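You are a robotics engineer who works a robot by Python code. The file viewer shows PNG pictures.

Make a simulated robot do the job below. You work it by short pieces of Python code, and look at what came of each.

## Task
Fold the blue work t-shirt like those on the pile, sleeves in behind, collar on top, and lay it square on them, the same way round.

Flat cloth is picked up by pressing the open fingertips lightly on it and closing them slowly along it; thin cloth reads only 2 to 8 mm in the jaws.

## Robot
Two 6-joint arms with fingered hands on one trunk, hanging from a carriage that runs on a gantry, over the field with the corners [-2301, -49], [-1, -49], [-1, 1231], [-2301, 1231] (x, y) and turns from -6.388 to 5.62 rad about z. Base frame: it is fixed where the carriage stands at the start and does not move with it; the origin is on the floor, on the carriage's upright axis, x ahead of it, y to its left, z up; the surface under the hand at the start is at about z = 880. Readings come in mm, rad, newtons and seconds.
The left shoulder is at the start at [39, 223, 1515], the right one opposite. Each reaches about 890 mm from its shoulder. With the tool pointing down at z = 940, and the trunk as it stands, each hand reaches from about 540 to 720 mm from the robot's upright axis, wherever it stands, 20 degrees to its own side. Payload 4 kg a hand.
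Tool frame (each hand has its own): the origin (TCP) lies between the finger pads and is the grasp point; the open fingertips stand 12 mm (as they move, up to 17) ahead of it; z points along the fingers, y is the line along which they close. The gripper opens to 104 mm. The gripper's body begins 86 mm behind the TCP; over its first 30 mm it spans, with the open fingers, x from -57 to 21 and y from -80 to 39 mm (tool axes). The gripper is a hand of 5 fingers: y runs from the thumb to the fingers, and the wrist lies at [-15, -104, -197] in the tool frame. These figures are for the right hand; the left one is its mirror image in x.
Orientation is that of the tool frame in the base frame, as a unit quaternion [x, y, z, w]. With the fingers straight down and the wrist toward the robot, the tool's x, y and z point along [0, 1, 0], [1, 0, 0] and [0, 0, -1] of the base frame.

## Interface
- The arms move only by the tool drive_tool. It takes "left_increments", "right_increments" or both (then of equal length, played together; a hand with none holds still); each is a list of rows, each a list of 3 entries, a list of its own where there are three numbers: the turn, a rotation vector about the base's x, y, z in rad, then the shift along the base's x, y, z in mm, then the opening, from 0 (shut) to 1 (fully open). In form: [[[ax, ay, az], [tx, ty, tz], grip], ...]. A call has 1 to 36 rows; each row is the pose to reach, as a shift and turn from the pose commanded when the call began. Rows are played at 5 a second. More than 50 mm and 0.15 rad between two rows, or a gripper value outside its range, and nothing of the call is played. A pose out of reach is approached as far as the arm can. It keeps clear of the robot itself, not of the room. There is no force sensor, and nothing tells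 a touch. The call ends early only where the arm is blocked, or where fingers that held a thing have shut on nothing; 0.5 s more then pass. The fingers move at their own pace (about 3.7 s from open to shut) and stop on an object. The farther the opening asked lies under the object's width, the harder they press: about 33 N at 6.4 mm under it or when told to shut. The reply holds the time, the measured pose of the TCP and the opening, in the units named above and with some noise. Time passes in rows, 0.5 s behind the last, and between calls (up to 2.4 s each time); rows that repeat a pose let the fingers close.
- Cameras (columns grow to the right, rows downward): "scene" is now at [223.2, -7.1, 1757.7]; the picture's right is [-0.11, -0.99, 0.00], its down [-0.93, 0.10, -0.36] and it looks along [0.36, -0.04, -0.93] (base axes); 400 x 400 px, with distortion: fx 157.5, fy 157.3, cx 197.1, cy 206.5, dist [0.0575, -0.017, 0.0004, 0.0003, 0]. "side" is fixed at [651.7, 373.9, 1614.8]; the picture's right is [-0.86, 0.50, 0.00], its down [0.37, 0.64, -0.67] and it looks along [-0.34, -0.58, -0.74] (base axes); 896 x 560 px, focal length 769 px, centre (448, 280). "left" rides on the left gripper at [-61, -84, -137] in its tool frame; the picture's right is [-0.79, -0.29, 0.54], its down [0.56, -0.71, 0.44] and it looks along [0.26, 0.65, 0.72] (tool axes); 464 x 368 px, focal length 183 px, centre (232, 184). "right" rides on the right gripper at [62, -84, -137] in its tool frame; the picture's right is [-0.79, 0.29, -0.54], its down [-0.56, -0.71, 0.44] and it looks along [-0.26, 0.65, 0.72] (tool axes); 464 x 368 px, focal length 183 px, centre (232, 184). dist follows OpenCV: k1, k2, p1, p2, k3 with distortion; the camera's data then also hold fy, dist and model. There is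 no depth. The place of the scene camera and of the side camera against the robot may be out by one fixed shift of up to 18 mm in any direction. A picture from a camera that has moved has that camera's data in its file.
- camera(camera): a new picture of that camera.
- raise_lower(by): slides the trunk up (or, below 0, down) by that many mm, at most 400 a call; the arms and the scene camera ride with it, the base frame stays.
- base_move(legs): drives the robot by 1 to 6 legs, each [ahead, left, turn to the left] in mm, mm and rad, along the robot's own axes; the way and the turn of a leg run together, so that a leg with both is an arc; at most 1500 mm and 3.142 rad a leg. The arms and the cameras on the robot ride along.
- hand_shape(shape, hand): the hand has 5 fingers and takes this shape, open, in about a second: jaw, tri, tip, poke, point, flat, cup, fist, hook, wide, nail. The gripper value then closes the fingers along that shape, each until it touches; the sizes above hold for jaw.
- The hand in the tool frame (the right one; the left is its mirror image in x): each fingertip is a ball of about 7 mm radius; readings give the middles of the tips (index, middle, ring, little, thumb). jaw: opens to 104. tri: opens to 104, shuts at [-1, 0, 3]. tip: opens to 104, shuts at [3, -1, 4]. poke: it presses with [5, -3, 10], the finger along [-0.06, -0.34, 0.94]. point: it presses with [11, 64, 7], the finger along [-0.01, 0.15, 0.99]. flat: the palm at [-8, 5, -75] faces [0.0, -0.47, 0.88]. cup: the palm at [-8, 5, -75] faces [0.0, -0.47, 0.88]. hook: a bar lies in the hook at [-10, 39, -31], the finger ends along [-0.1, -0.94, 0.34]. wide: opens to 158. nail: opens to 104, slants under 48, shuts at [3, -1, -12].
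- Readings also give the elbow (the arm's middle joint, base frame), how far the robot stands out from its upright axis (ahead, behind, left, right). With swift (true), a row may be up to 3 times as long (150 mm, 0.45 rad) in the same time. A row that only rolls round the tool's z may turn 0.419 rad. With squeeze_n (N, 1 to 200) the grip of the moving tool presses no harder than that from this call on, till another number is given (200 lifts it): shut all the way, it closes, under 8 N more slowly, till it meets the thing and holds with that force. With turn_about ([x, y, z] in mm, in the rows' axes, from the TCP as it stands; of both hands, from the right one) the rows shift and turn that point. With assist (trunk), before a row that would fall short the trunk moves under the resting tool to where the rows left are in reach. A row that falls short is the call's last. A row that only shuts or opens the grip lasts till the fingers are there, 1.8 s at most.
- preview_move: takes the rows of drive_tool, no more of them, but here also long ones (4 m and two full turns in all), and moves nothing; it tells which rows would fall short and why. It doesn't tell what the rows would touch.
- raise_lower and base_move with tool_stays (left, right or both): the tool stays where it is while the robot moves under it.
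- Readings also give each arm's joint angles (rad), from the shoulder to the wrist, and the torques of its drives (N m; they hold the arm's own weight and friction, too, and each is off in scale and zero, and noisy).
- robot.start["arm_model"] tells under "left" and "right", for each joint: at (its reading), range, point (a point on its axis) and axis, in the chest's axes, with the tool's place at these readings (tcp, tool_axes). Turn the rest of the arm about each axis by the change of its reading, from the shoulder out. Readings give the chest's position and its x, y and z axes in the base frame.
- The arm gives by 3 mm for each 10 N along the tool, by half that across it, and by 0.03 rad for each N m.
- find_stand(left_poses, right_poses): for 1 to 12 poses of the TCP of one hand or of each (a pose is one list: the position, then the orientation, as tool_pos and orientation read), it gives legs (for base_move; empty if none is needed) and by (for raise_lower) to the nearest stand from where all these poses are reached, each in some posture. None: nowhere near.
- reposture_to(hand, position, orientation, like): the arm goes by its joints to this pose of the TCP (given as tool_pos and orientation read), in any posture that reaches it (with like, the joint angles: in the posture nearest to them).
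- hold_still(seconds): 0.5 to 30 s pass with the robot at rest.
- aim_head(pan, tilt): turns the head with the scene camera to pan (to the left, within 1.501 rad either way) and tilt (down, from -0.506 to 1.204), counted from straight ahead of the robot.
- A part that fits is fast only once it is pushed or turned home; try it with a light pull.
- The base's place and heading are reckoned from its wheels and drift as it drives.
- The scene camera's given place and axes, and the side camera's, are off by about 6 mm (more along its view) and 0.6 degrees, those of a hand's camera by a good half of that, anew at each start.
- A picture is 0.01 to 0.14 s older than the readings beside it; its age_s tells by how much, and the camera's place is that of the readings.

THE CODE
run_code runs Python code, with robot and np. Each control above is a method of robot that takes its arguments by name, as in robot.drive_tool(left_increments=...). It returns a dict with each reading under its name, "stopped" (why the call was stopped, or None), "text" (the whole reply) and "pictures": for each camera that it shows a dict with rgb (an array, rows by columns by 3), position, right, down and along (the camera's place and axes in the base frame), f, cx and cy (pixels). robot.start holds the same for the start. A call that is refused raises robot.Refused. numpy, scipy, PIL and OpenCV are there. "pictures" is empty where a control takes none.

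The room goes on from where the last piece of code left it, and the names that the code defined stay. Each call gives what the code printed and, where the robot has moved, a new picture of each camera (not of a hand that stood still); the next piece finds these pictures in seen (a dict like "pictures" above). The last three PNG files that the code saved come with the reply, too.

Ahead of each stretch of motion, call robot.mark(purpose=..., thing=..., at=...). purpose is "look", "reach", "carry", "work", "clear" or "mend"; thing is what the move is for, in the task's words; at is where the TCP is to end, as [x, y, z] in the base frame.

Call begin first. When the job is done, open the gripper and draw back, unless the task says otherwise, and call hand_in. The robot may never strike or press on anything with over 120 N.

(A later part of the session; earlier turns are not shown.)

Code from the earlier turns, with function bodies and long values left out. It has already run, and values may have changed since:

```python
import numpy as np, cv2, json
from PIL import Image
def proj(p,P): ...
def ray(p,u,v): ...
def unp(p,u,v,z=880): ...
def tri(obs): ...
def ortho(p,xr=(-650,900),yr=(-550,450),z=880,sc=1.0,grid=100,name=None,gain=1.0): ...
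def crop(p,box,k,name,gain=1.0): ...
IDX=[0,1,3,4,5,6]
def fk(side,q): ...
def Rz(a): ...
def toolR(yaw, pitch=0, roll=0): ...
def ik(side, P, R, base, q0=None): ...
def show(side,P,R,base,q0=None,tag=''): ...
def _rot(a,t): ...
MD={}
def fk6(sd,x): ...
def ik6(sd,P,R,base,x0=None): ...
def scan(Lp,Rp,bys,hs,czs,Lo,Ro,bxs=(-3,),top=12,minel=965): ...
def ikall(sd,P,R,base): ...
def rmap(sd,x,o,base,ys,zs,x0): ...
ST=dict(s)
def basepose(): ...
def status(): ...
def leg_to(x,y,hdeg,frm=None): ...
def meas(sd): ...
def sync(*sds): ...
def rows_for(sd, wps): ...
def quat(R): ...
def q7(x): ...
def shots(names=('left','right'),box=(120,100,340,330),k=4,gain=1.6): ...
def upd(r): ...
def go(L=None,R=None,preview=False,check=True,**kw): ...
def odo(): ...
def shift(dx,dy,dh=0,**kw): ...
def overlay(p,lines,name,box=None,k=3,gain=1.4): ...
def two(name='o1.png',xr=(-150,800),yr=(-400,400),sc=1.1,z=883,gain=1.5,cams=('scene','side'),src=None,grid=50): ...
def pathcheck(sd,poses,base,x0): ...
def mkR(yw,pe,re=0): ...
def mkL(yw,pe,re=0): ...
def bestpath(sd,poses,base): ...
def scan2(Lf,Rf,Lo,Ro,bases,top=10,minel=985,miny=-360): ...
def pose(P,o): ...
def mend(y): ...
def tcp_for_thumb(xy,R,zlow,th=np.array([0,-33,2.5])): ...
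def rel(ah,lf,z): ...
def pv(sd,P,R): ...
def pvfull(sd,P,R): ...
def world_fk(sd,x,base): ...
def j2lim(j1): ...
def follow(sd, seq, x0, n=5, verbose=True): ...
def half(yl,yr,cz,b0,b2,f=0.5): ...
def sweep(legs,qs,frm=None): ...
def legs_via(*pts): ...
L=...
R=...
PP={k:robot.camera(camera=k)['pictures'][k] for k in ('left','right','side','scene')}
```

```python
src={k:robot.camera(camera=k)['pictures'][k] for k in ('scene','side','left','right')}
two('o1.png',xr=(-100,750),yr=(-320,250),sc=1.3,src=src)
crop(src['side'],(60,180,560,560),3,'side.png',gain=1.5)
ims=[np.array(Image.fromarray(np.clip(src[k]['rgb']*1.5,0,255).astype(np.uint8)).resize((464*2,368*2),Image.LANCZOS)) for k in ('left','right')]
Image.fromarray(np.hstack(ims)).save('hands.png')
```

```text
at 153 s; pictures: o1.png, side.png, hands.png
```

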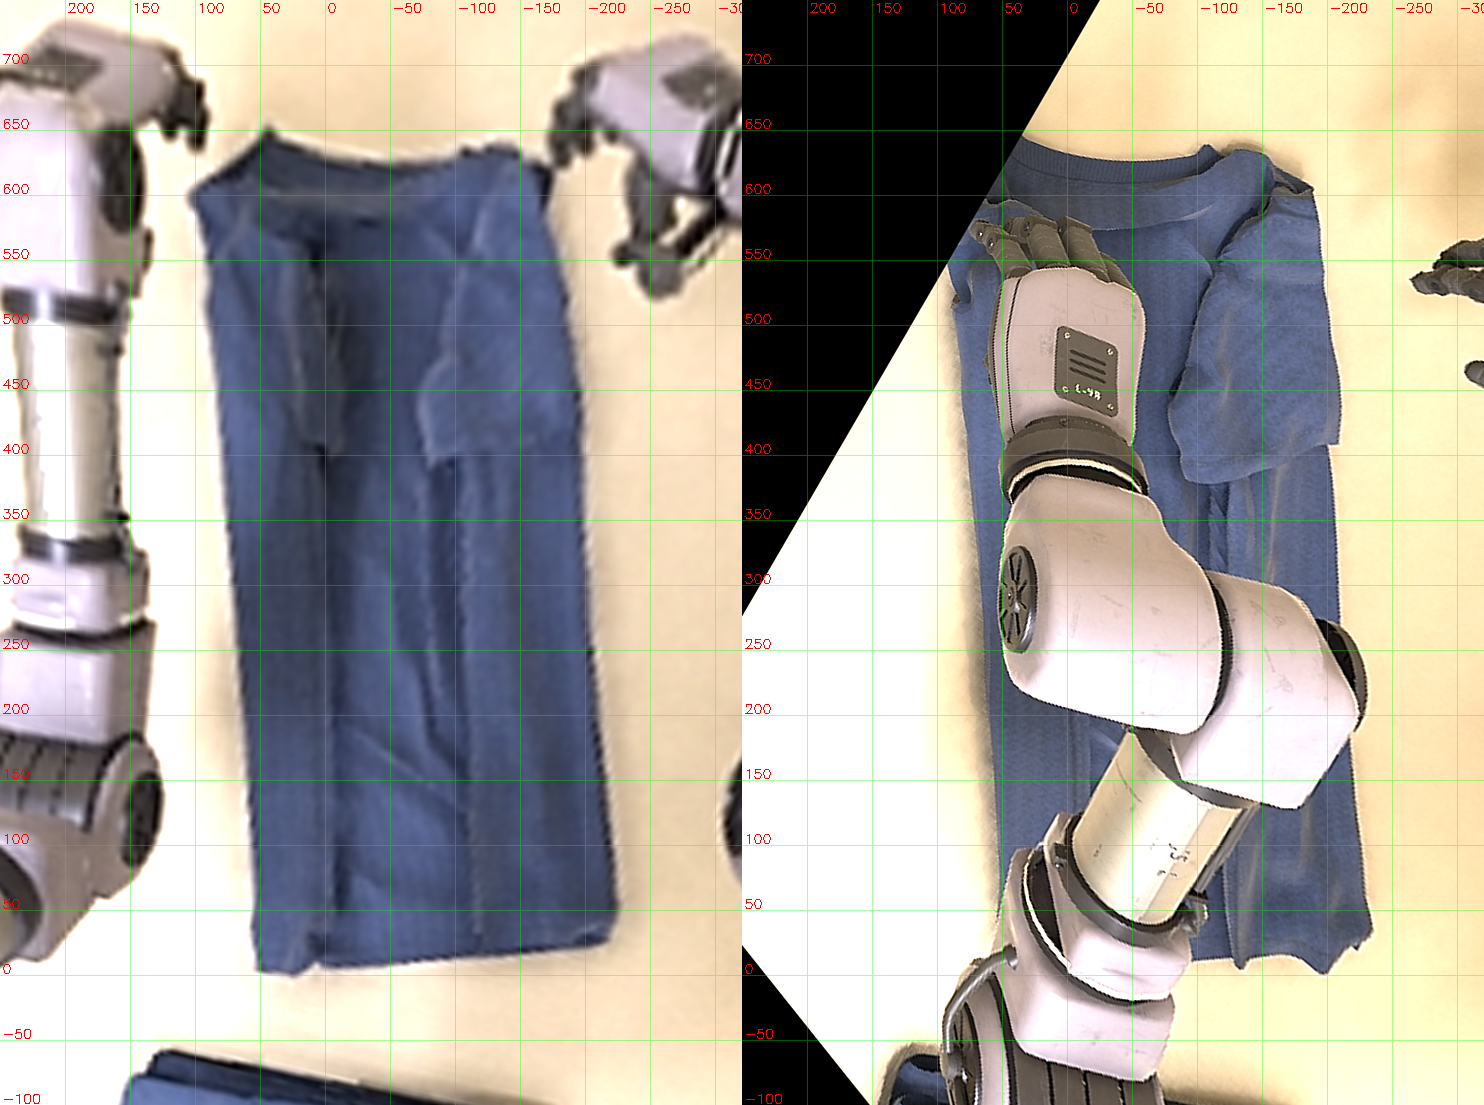

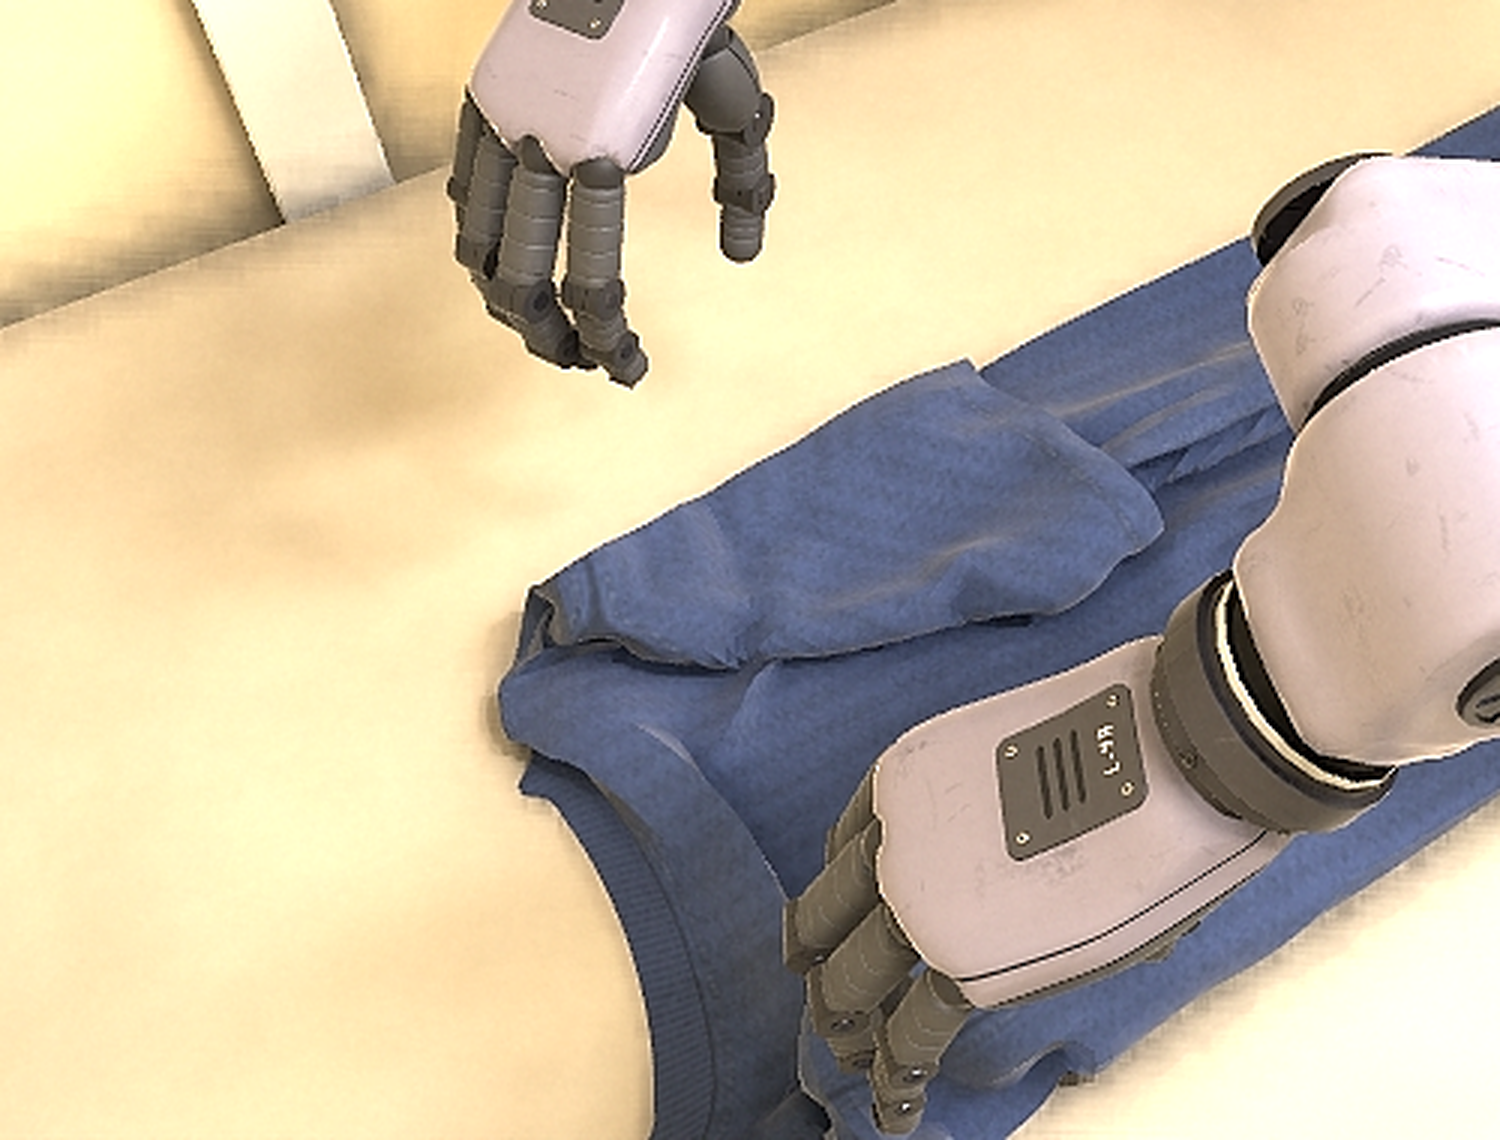

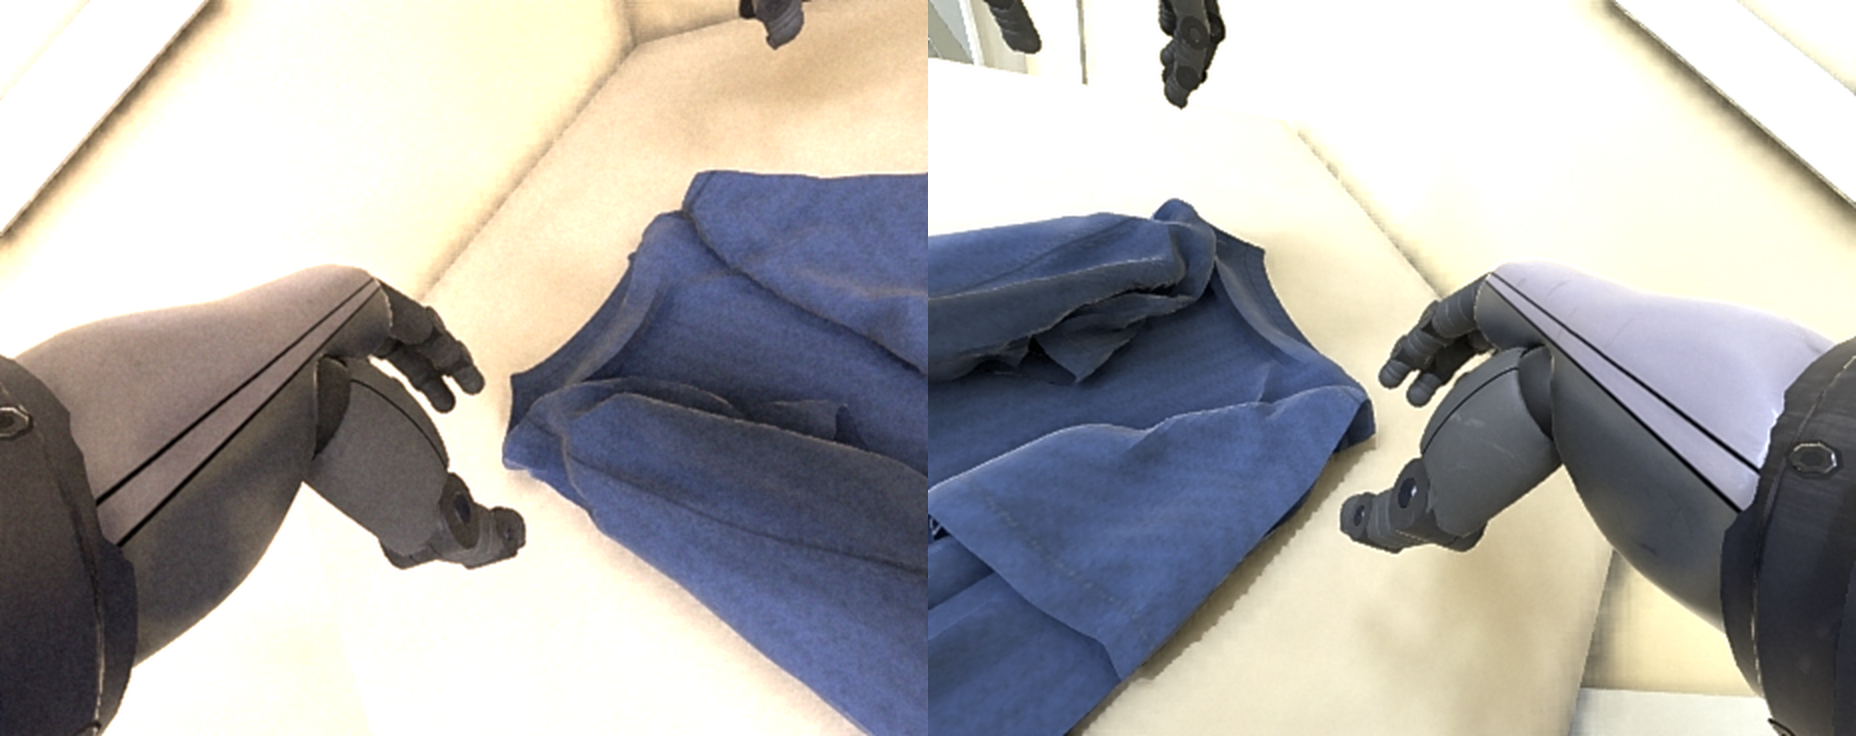

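```python
crop(src['right'],(0,80,240,260),6,'r.png',gain=2.0)
crop(src['left'],(230,70,464,330),5,'l.png',gain=1.8)
a=ortho(src['right'],xr=(330,680),yr=(-240,130),z=890,sc=2.2,grid=50,gain=1.9)
b_=ortho(src['left'],xr=(330,680),yr=(-240,130),z=890,sc=2.2,grid=50,gain=1.7)
Image.fromarray(np.hstack([b_,a])).save('o1.png')
```

```text
at 153 s; pictures: r.png, l.png, o1.png
```

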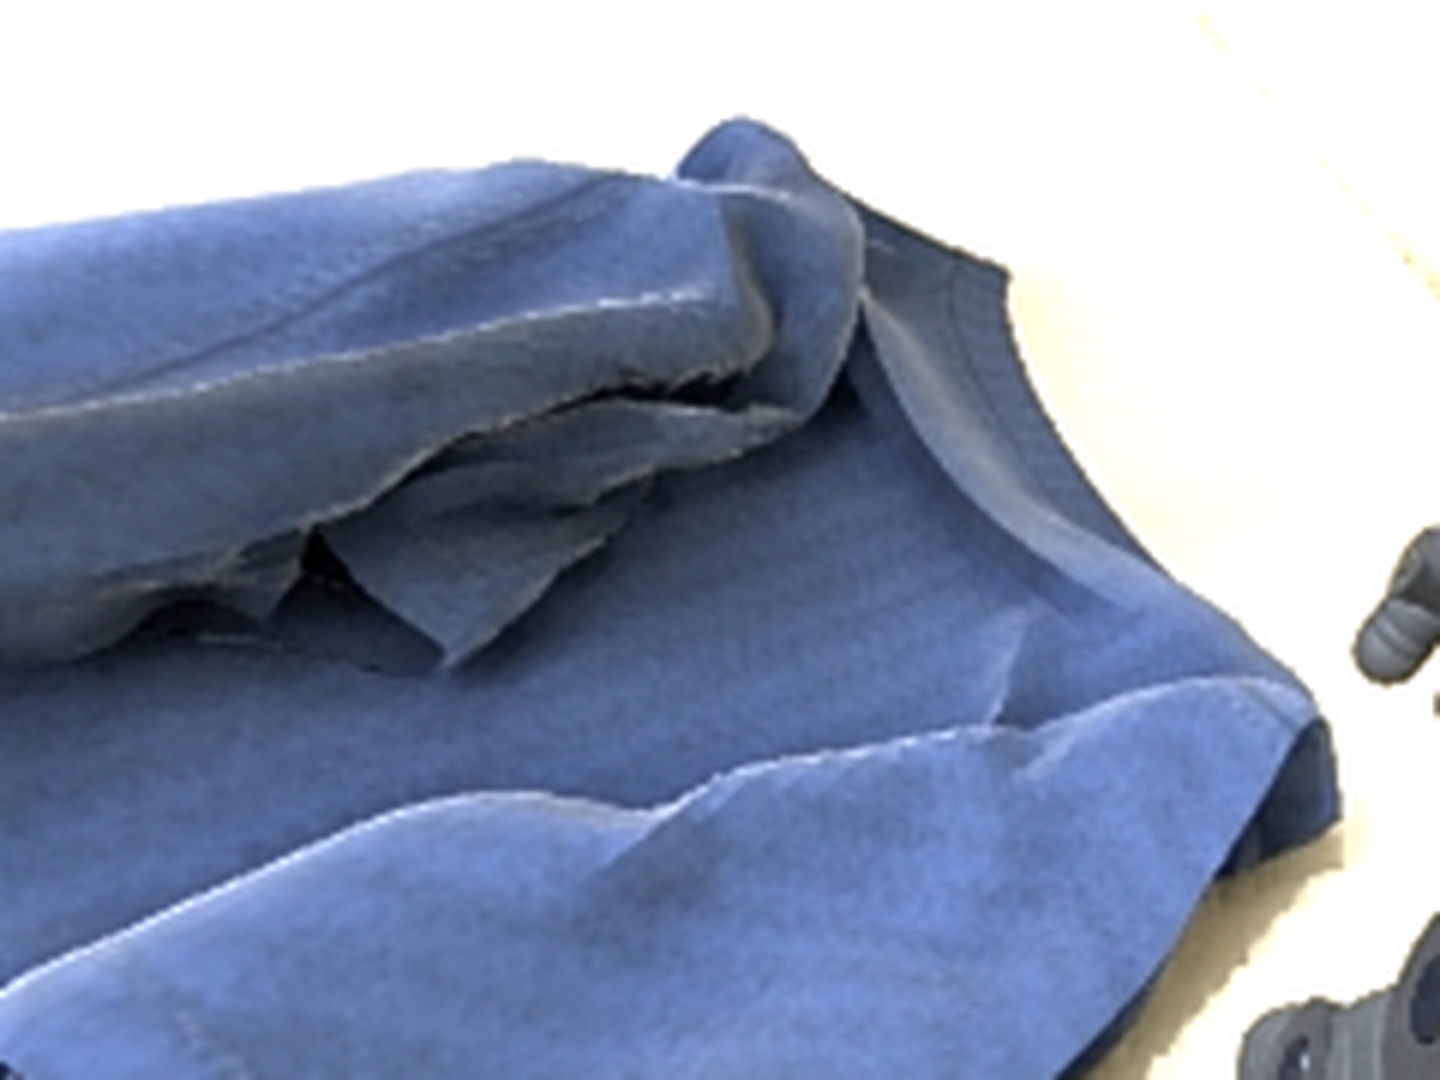

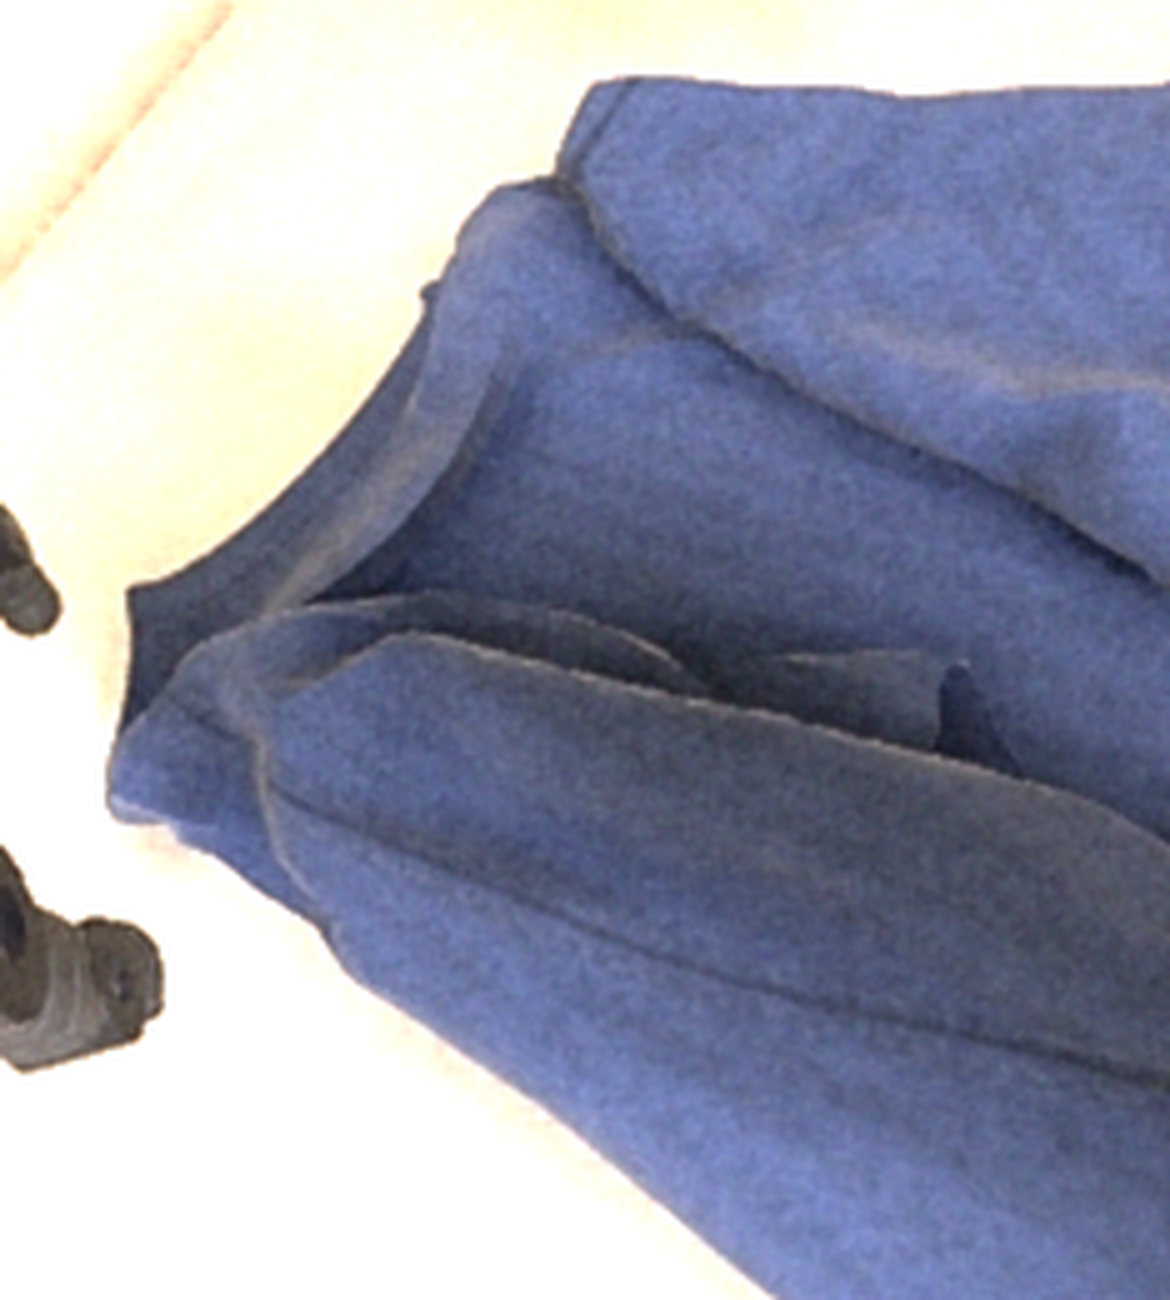

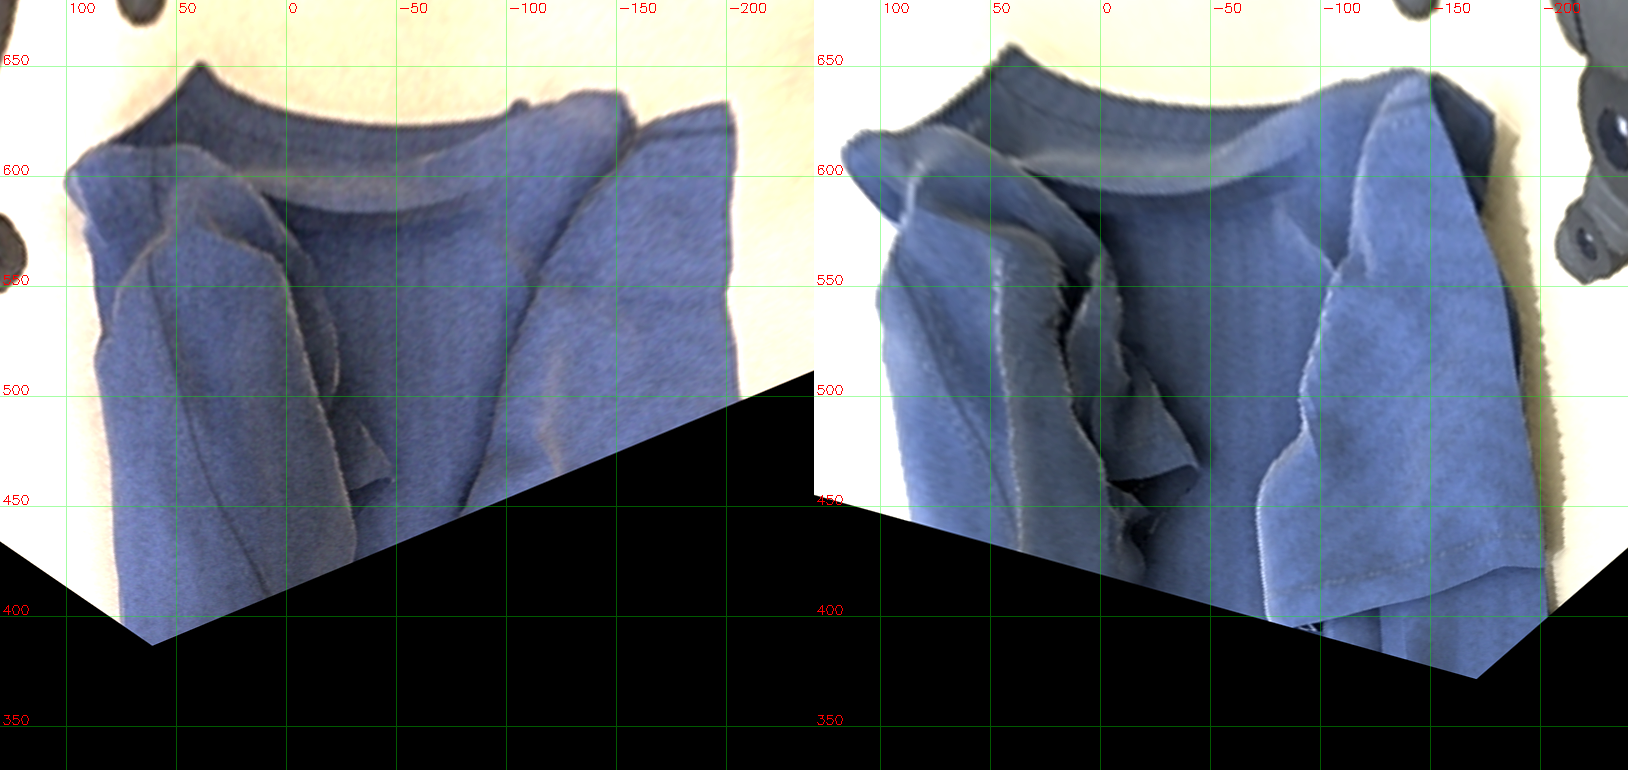

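```python
print(MD['left'][5],MD['right'][5]); print([k for k in ST.keys()])
print(ST['text'][:2500])
pl,pr,ps_,pc=src['left'],src['right'],src['side'],src['scene']
print('R tip',tri([(pr,450/6,80+668/6),(pl,230+960/5,70+665/5)]))
print('L tip',tri([(pr,(1118-928)/2,678/2),(ps_,60+968/3,180+360/3)]))
print('L cuff fold',tri([(pr,(930-928)/2,512/2),(ps_,60+1163/3,180+525/3)]))
print('L shoulder pt',tri([(pl,230+635/5,70+78/5),(pr,1310/6,80+720/6),(ps_,60+540/3,180+587/3)]))
print('collar tip +y',tri([(pl,230+128/5,70+590/5),(pr,1007/6,80+270/6)]))
print(pl['position'],pr['position'])
```

```text
[[-1.15192  2.96706]
 [-0.40143  2.56563]
 [ 0.03491  2.51327]
 [-2.86234  2.86234]
 [-2.00713  2.00713]
 [-3.00197  3.00197]] [[-1.15192  2.96706]
 [-0.40143  2.56563]
 [ 0.03491  2.51327]
 [-2.86234  2.86234]
 [-2.00713  2.00713]
 [-3.00197  3.00197]]
['stopped', 'text', 't', 'left_tool_pos', 'left_orientation', 'left_opening', 'left_shape', 'left_fingertips', 'left_joint angles', 'left_joint torques', 'left_elbow', 'right_tool_pos', 'right_orientation', 'right_opening', 'right_shape', 'right_fingertips', 'right_joint angles', 'right_joint torques', 'right_elbow', 'trunk travel left (down, up)', 'robot x, y, heading', 'stands out', 'chest position', 'chest axes', 'head pan, tilt', 'pictures', 'arm_model', "left joints allow a turn about the tool's z of", "right joints allow a turn about the tool's z of", 'right hand out of reach, approached as far as the arm can']
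t: 152.9
left_tool_pos: [544.7, 89.8, 1010.0]
left_orientation: [0.829, 0.559, 0.014, 0.022]
left_opening: 57.6
left_shape: jaw
left_fingertips: [[-8.6, 35.6, 4.3], [10.3, 35.6, 4.1], [29.2, 35.3, -0.3], [51.8, 35.5, -11.8], [-0.6, -38.0, 3.4]]
left_joint angles: [0.358, -0.119, 0.0, 1.656, 0.065, -1.339, -0.262]
left_joint torques: [14.98, -2.24, -0.1, 8.9, -0.66, 0.67, -0.02]
left_elbow: [143.0, 120.0, 1107.0]
right_tool_pos: [535.0, -194.4, 1010.4]
right_orientation: [0.514, 0.856, 0.061, -0.015]
right_opening: 56.5
right_shape: jaw
right_fingertips: [[8.8, 34.3, 4.2], [-10.0, 35.5, 4.5], [-28.7, 35.5, -0.3], [-51.1, 36.1, -12.6], [0.0, -36.1, 3.3]]
right_joint angles: [0.492, 0.03, 0.0, 1.304, -2.628, 1.23, 2.532]
right_joint torques: [23.47, -0.47, 0.54, 5.74, 1.72, -0.48, -0.05]
right_elbow: [137.0, -297.0, 1128.0]
left joints allow a turn about the tool's z of: [2.094, -0.175]
right joints allow a turn about the tool's z of: [0.175, -1.222]
trunk travel left (down, up): [-590.0, 210.0]
robot x, y, heading: [-60.9, -40.2, -0.111]
stands out: [680.0, 90.0, 280.0, 290.0]
chest position: [-64.4, -39.7, 1416.7]
chest axes: [[0.9936, -0.1128, -0.0001], [0.1128, 0.9936, -0.0001], [0.0001, 0.0001, 1.0]]
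head pan, tilt: [-0.112, 1.201]
R tip (array([464.7, -46.7, 893.2]), [2.9, 2.9])
L tip (array([ 417.6, -197.8,  897.4]), [4.5, 4.5])
L cuff fold (array([390.6, -86.8, 893.7]), [5.5, 5.5])
L shoulder pt (array([ 601.7, -158.1,  928.9]), [9.2, 5.7, 5.8])
collar tip +y (array([655.6,  39. , 889.9]), [2.9, 2.9])
[ 437.7   67.6 1142. ] [ 426.  -195.8 1145.9]
at 153 s; pictures: none, as the robot has not moved
```

```python
b=basepose();print(b)
ql=np.array(ST['left_joint angles'])[IDX];qr=np.array(ST['right_joint angles'])[IDX]
for bs in (tuple(b),(b[0],b[1],-16,b[3]),(b[0]-40,b[1],-16,b[3])):
  print('base',bs)
  for o in ((-10,3,0),(-10,3,-15),(-20,3,-10)):
    follow('left',[([545,90,1010],(-22,3,0),bs),([472,-28,898],o,bs),([508,-100,930],o,bs)],ql)
print('right')
bs=tuple(b)
for y in (55,70):
    follow('right',[([535,-194,1010],(28,5,5),bs),([432,-190,903],(y,3,0),bs),([465,-85,985],(y,15,0),bs),([500,20,930],(y,27,0),bs)],qr)
print('right for R tip')
for y in (0,10,20,30):
    print(y,[(x.round(2),round(m,2)) for x,m,W in ikall('right',[475,-28,898],toolR(y,3),bs)])
```

```text
(np.float64(-64.4), np.float64(-39.7), -6.359831525952138, np.float64(1416.7))
base (np.float64(-64.4), np.float64(-39.7), -6.359831525952138, np.float64(1416.7))
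  l [545, 90, 1010] (-22, 3, 0) m 0.17 [ 0.36 -0.12  1.65  0.06 -1.34 -0.26] elb [ 143.  119. 1108.] miny 105 minz 1107
  l [472, -28, 898] (-10, 3, 0) m -0.79 [ 0.12 -0.4   1.44 -0.47 -0.88 -0.  ] elb [  53.   36. 1106.] miny 8 minz 1040
  l [508, -100, 930] (-10, 3, 0) m -1.50 [ 0.27 -0.4   1.26 -0.64 -0.89  0.14] elb [  99.   31. 1120.] miny -2 minz 1061
  l [545, 90, 1010] (-22, 3, 0) m 0.17 [ 0.36 -0.12  1.65  0.06 -1.34 -0.26] elb [ 143.  119. 1108.] miny 105 minz 1107
  l [472, -28, 898] (-10, 3, -15) m -0.35 [ 0.12 -0.37  1.52 -0.09 -0.96 -0.03] elb [  55.   46. 1102.] miny 22 minz 1038
  l [508, -100, 930] (-10, 3, -15) m -0.90 [ 0.27 -0.4   1.34 -0.26 -0.93  0.07] elb [  98.   31. 1120.] miny 0 minz 1060
  l [545, 90, 1010] (-22, 3, 0) m 0.17 [ 0.36 -0.12  1.65  0.06 -1.34 -0.26] elb [ 143.  119. 1108.] miny 105 minz 1107
  l [472, -28, 898] (-20, 3, -10) m -0.32 [ 0.15 -0.36  1.51 -0.03 -1.02 -0.23] elb [  65.   49. 1103.] miny 25 minz 1042
  l [508, -100, 930] (-20, 3, -10) m -0.82 [ 0.3  -0.4   1.33 -0.2  -0.99 -0.13] elb [ 108.   30. 1123.] miny -1 minz 1065
base (np.float64(-64.4), np.float64(-39.7), -16, np.float64(1416.7))
  l [545, 90, 1010] (-22, 3, 0) m 0.52 [ 0.22  0.12  1.82  0.17 -1.35 -0.07] elb [ 148.  173. 1090.] miny 133 minz 1090
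  l [472, -28, 898] (-10, 3, 0) m -0.29 [ 0.05 -0.34  1.58 -0.42 -0.94  0.13] elb [  49.   41. 1094.] miny 0 minz 1047
  l [508, -100, 930] (-10, 3, 0) m -0.54 [ 0.23 -0.4   1.4  -0.57 -0.95  0.22] elb [  95.    7. 1115.] miny -55 minz 1075
  l [545, 90, 1010] (-22, 3, 0) m 0.52 [ 0.22  0.12  1.82  0.17 -1.35 -0.07] elb [ 148.  173. 1090.] miny 133 minz 1090
  l [472, -28, 898] (-10, 3, -15) m -0.04 [ 0.03 -0.21  1.66 -0.04 -0.97  0.14] elb [  55.   82. 1082.] miny 38 minz 1038
  l [508, -100, 930] (-10, 3, -15) m -0.30 [ 0.2  -0.34  1.51 -0.2  -0.98  0.19] elb [  94.   26. 1105.] miny -33 minz 1070
  l [545, 90, 1010] (-22, 3, 0) m 0.52 [ 0.22  0.12  1.82  0.17 -1.35 -0.07] elb [ 148.  173. 1090.] miny 133 minz 1090
  l [472, -28, 898] (-20, 3, -10) m -0.01 [ 0.06 -0.2   1.66  0.02 -1.03 -0.07] elb [  65.   84. 1082.] miny 37 minz 1042
  l [508, -100, 930] (-20, 3, -10) m -0.27 [ 0.23 -0.33  1.5  -0.14 -1.04 -0.02] elb [ 104.   28. 1107.] miny -34 minz 1074
base (np.float64(-104.4), np.float64(-39.7), -16, np.float64(1416.7))
  l [545, 90, 1010] (-22, 3, 0) m 0.53 [ 0.33  0.13  1.67  0.2  -1.3  -0.09] elb [ 142.  168. 1104.] miny 133 minz 1104
  l [472, -28, 898] (-10, 3, 0) m -0.16 [ 0.16 -0.28  1.46 -0.38 -0.93  0.17] elb [  50.   50. 1095.] miny 0 minz 1047
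  l [508, -100, 930] (-10, 3, 0) m -0.34 [ 0.34 -0.37  1.25 -0.52 -0.94  0.27] elb [  92.    6. 1125.] miny -71 minz 1079
  l [545, 90, 1010] (-22, 3, 0) m 0.53 [ 0.33  0.13  1.67  0.2  -1.3  -0.09] elb [ 142.  168. 1104.] miny 133 minz 1104
  l [472, -28, 898] (-10, 3, -15) m 0.06 [ 0.14 -0.16  1.54 -0.01 -0.96  0.16] elb [  55.   88. 1085.] miny 38 minz 1038
  l [508, -100, 930] (-10, 3, -15) m -0.18 [ 0.31 -0.28  1.36 -0.16 -0.95  0.23] elb [  95.   35. 1112.] miny -33 minz 1070
  l [545, 90, 1010] (-22, 3, 0) m 0.53 [ 0.33  0.13  1.67  0.2  -1.3  -0.09] elb [ 142.  168. 1104.] miny 133 minz 1104
  l [472, -28, 898] (-20, 3, -10) m 0.09 [ 0.17 -0.15  1.53  0.06 -1.01 -0.05] elb [  66.   90. 1087.] miny 37 minz 1042
  l [508, -100, 930] (-20, 3, -10) m -0.14 [ 0.34 -0.27  1.35 -0.09 -1.    0.01] elb [ 105.   37. 1115.] miny -34 minz 1074
right
  r [535, -194, 1010] (28, 5, 5) m 0.23 [ 0.49  0.03  1.31 -2.63  1.23  2.54] elb [ 137. -297. 1127.] miny -310 minz 1120
  r [432, -190, 903] (55, 3, 0) m 0.28 [ 0.26  0.06  1.29 -2.44  1.25  1.94] elb [  66. -301. 1093.] miny -315 minz 1052
  r [465, -85, 985] (55, 15, 0) m 0.14 [ 0.29 -0.12  1.39 -2.46  1.24  2.  ] elb [  82. -238. 1098.] miny -243 minz 1079
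  r [500, 20, 930] (55, 27, 0) m -0.14 [ 0.36 -0.28  0.9  -2.2   0.84  1.58] elb [ 106. -189. 1118.] miny -188 minz 1034
  r [535, -194, 1010] (28, 5, 5) m 0.23 [ 0.49  0.03  1.31 -2.63  1.23  2.54] elb [ 137. -297. 1127.] miny -310 minz 1120
  r [432, -190, 903] (70, 3, 0) m 0.31 [ 0.35  0.07  1.15 -2.38  1.39  1.69] elb [  95. -306. 1105.] miny -321 minz 1052
  r [465, -85, 985] (70, 15, 0) m 0.26 [ 0.41 -0.1   1.21 -2.35  1.39  1.78] elb [ 117. -251. 1114.] miny -256 minz 1089
  r [500, 20, 930] (70, 27, 0) m 0.08 [ 0.54 -0.23  0.62 -2.1   1.03  1.38] elb [ 157. -209. 1146.] miny -209 minz 1034
right for R tip
0 []
10 []
20 []
30 []
at 153 s; pictures: none, as the robot has not moved
```

```python
res=[]
for by in (60,110,160,210,260):
  for bx in (-110,-70,-30):
    for h in (-16,-10,-4,2):
      for y0 in (10,20):
        bs=(bx,by,h,1416.7)
        w=follow('right',[([500,-60,990],(35,5,5),bs),([475,-27,898],(y0,3,0),bs),([508,-100,925],(40,3,0),bs),([432,-190,903],(62,3,0),bs),([465,-85,985],(62,3,0),bs),([500,20,930],(62,5,0),bs)],qr,n=2,verbose=False)
        res.append((round(w,2),bs,y0))
res.sort(reverse=True);print(res[:12]);print([r for r in res if r[2]==10][:6])
print(tri([(pl,230+405/5,70+632/5),(pr,712/6,80+295/6)]))
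```

```text
[(np.float64(0.44), (-30, 260, -4, 1416.7), 20), (np.float64(0.34), (-30, 260, 2, 1416.7), 20), (np.float64(0.33), (-70, 210, 2, 1416.7), 20), (np.float64(0.32), (-30, 260, -10, 1416.7), 20), (np.float64(0.32), (-70, 260, 2, 1416.7), 20), (np.float64(0.3), (-30, 210, -4, 1416.7), 20), (np.float64(0.3), (-110, 210, 2, 1416.7), 20), (np.float64(0.29), (-70, 210, -4, 1416.7), 20), (np.float64(0.27), (-30, 210, 2, 1416.7), 20), (np.float64(0.24), (-30, 210, -10, 1416.7), 20), (np.float64(0.23), (-70, 210, -10, 1416.7), 20), (np.float64(0.22), (-30, 260, -10, 1416.7), 10)]
[(np.float64(0.22), (-30, 260, -10, 1416.7), 10), (np.float64(0.2), (-30, 260, -4, 1416.7), 10), (np.float64(0.18), (-70, 260, -4, 1416.7), 10), (np.float64(0.13), (-30, 260, -16, 1416.7), 10), (np.float64(0.13), (-30, 210, -4, 1416.7), 10), (np.float64(0.13), (-70, 260, 2, 1416.7), 10)]
(array([545.2,  12.4, 924.8]), [0.9, 0.9])
at 153 s; pictures: none, as the robot has not moved
```

```python
im=Image.fromarray(src['scene']['rgb']).resize((1200,1200),Image.LANCZOS)
im=np.array(im)
for P in ([576,360,1010],[650,440,1010],[576,360,880],[652,374,880],[652,374,1200]):
    u,v=proj(src['scene'],np.array(P,float));cv2.circle(im,(int(u*3),int(v*3)),6,(255,0,0),2)
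Image.fromarray(im).save('scene.png')
```

```text
at 153 s; pictures: scene.png
```

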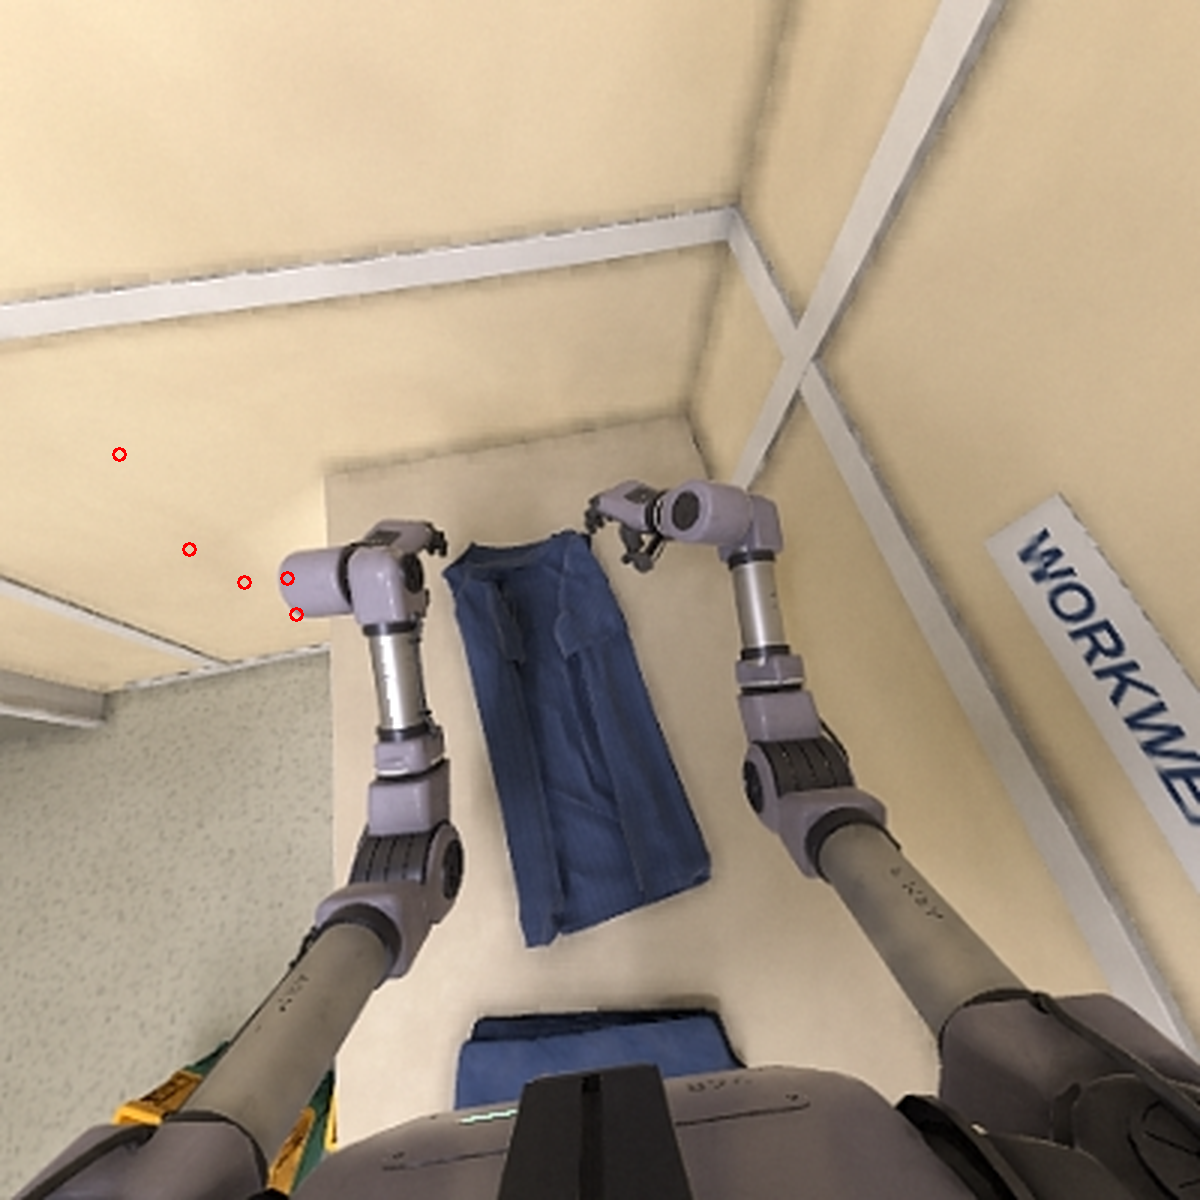

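```python
robot.mark(purpose='mend',thing='tucked-under sleeve of the blue t-shirt',at=[476,-27,945])
r=shift(25,260,0);status()
mid=robot.camera(camera='right')['pictures']['right']
r=go(R=[(6,[478,-27,950],toolR(18,3,0),0.44)])
status()
hov=robot.camera(camera='right')['pictures']['right']
shots(('right',),box=(60,100,340,340),k=4,gain=1.9)
```

```text
left [570.8, 348.4, 1010.1] open 57.6 q [ 0.358 -0.119  1.655  0.065 -1.339 -0.26 ] elbow [169.0, 379.0, 1107.0] tq [14.55 -3.19  8.77 -0.57  0.7   0.06]
right [560.5, 63.7, 1010.3] open 56.5 q [ 0.492  0.031  1.304 -2.628  1.23   2.532] elbow [162.0, -39.0, 1128.0] tq [22.56 -1.01  5.75  1.69 -0.56 -0.07]
base [-37.3, 221.7, -0.114] chest [-38.6, 219.8, 1416.7] t 155.0
right cmd [478. -27. 950.] meas-cmd [-1.1 -0.5  0. ] rot err [ 0.002 -0.     0.001] open 46.4
left [570.7, 348.6, 1010.0] open 57.6 q [ 0.358 -0.119  1.655  0.065 -1.339 -0.26 ] elbow [169.0, 380.0, 1107.0] tq [14.48 -3.23  9.38 -0.63  0.76  0.  ]
right [476.9, -27.5, 950.0] open 46.4 q [ 0.202  0.229  1.555 -2.606  1.124  2.665] elbow [63.0, -94.1, 1094.0] tq [16.76  4.5   5.63  1.69 -0.75 -0.13]
base [-37.3, 222.2, -0.114] chest [-38.7, 220.1, 1416.7] t 157.3
at 157 s; pictures: scene, right, left, side, hands.png
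```

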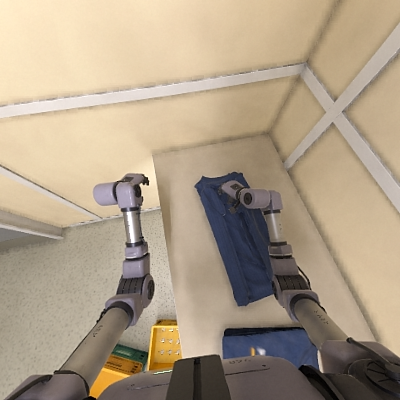

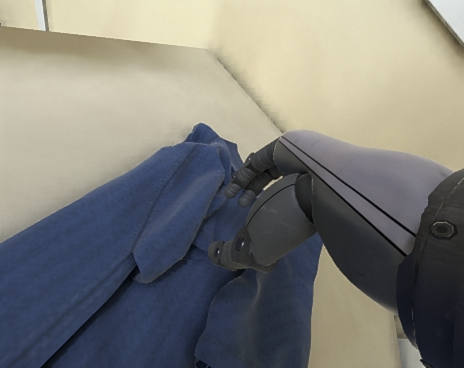

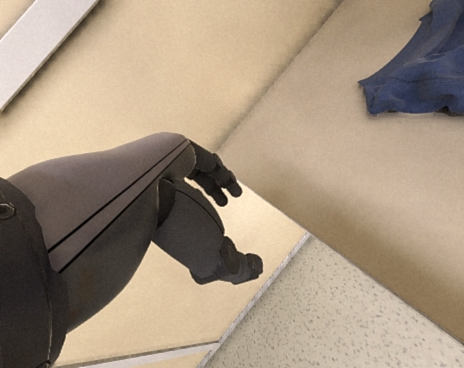

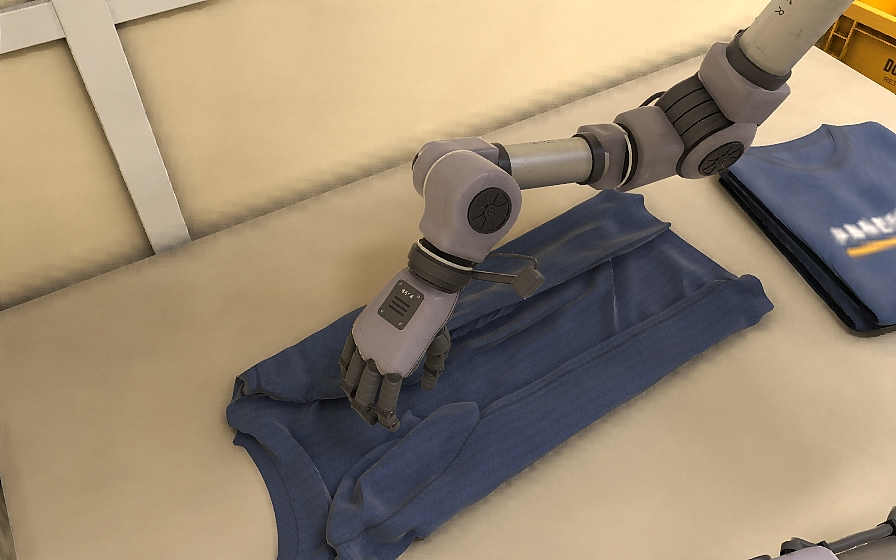

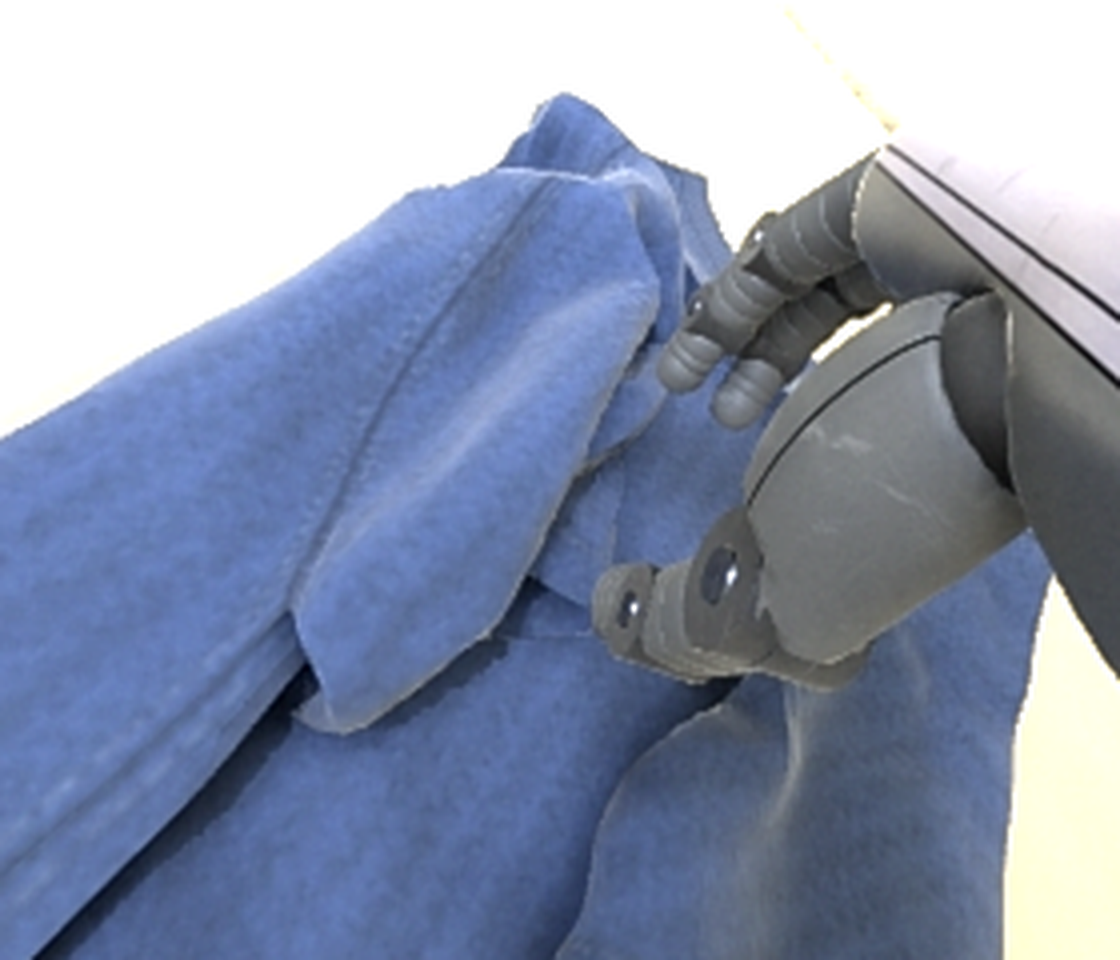

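```python
a=ortho(mid,xr=(380,600),yr=(-140,80),z=890,sc=3.4,grid=25,gain=2.0)
c=ortho(hov,xr=(380,600),yr=(-140,80),z=890,sc=3.4,grid=25,gain=2.0)
Image.fromarray(np.hstack([a,c])).save('o1.png')
crop(mid,(130,200,330,368),6,'r.png',gain=2.0)
P,Rm=meas('right')
for t in ST['right_fingertips']:
    X=P+Rm@np.array(t);print(X.round(1),((proj(hov,X)-[60,100])*4).round())
print(mid['position'],hov['position'])
```

```text
[502.9 -10.3 947.4] [679. 378.]
[509.1 -27.9 947.6] [735. 415.]
[514.3 -45.5 951.1] [795. 447.]
[520.8 -65.4 963.4] [885. 471.]
[447.6 -37.3 946. ] [629. 616.]
[ 451.5   62.3 1145.8] [ 370.3    2.1 1084. ]
at 157 s; pictures: o1.png, r.png
```

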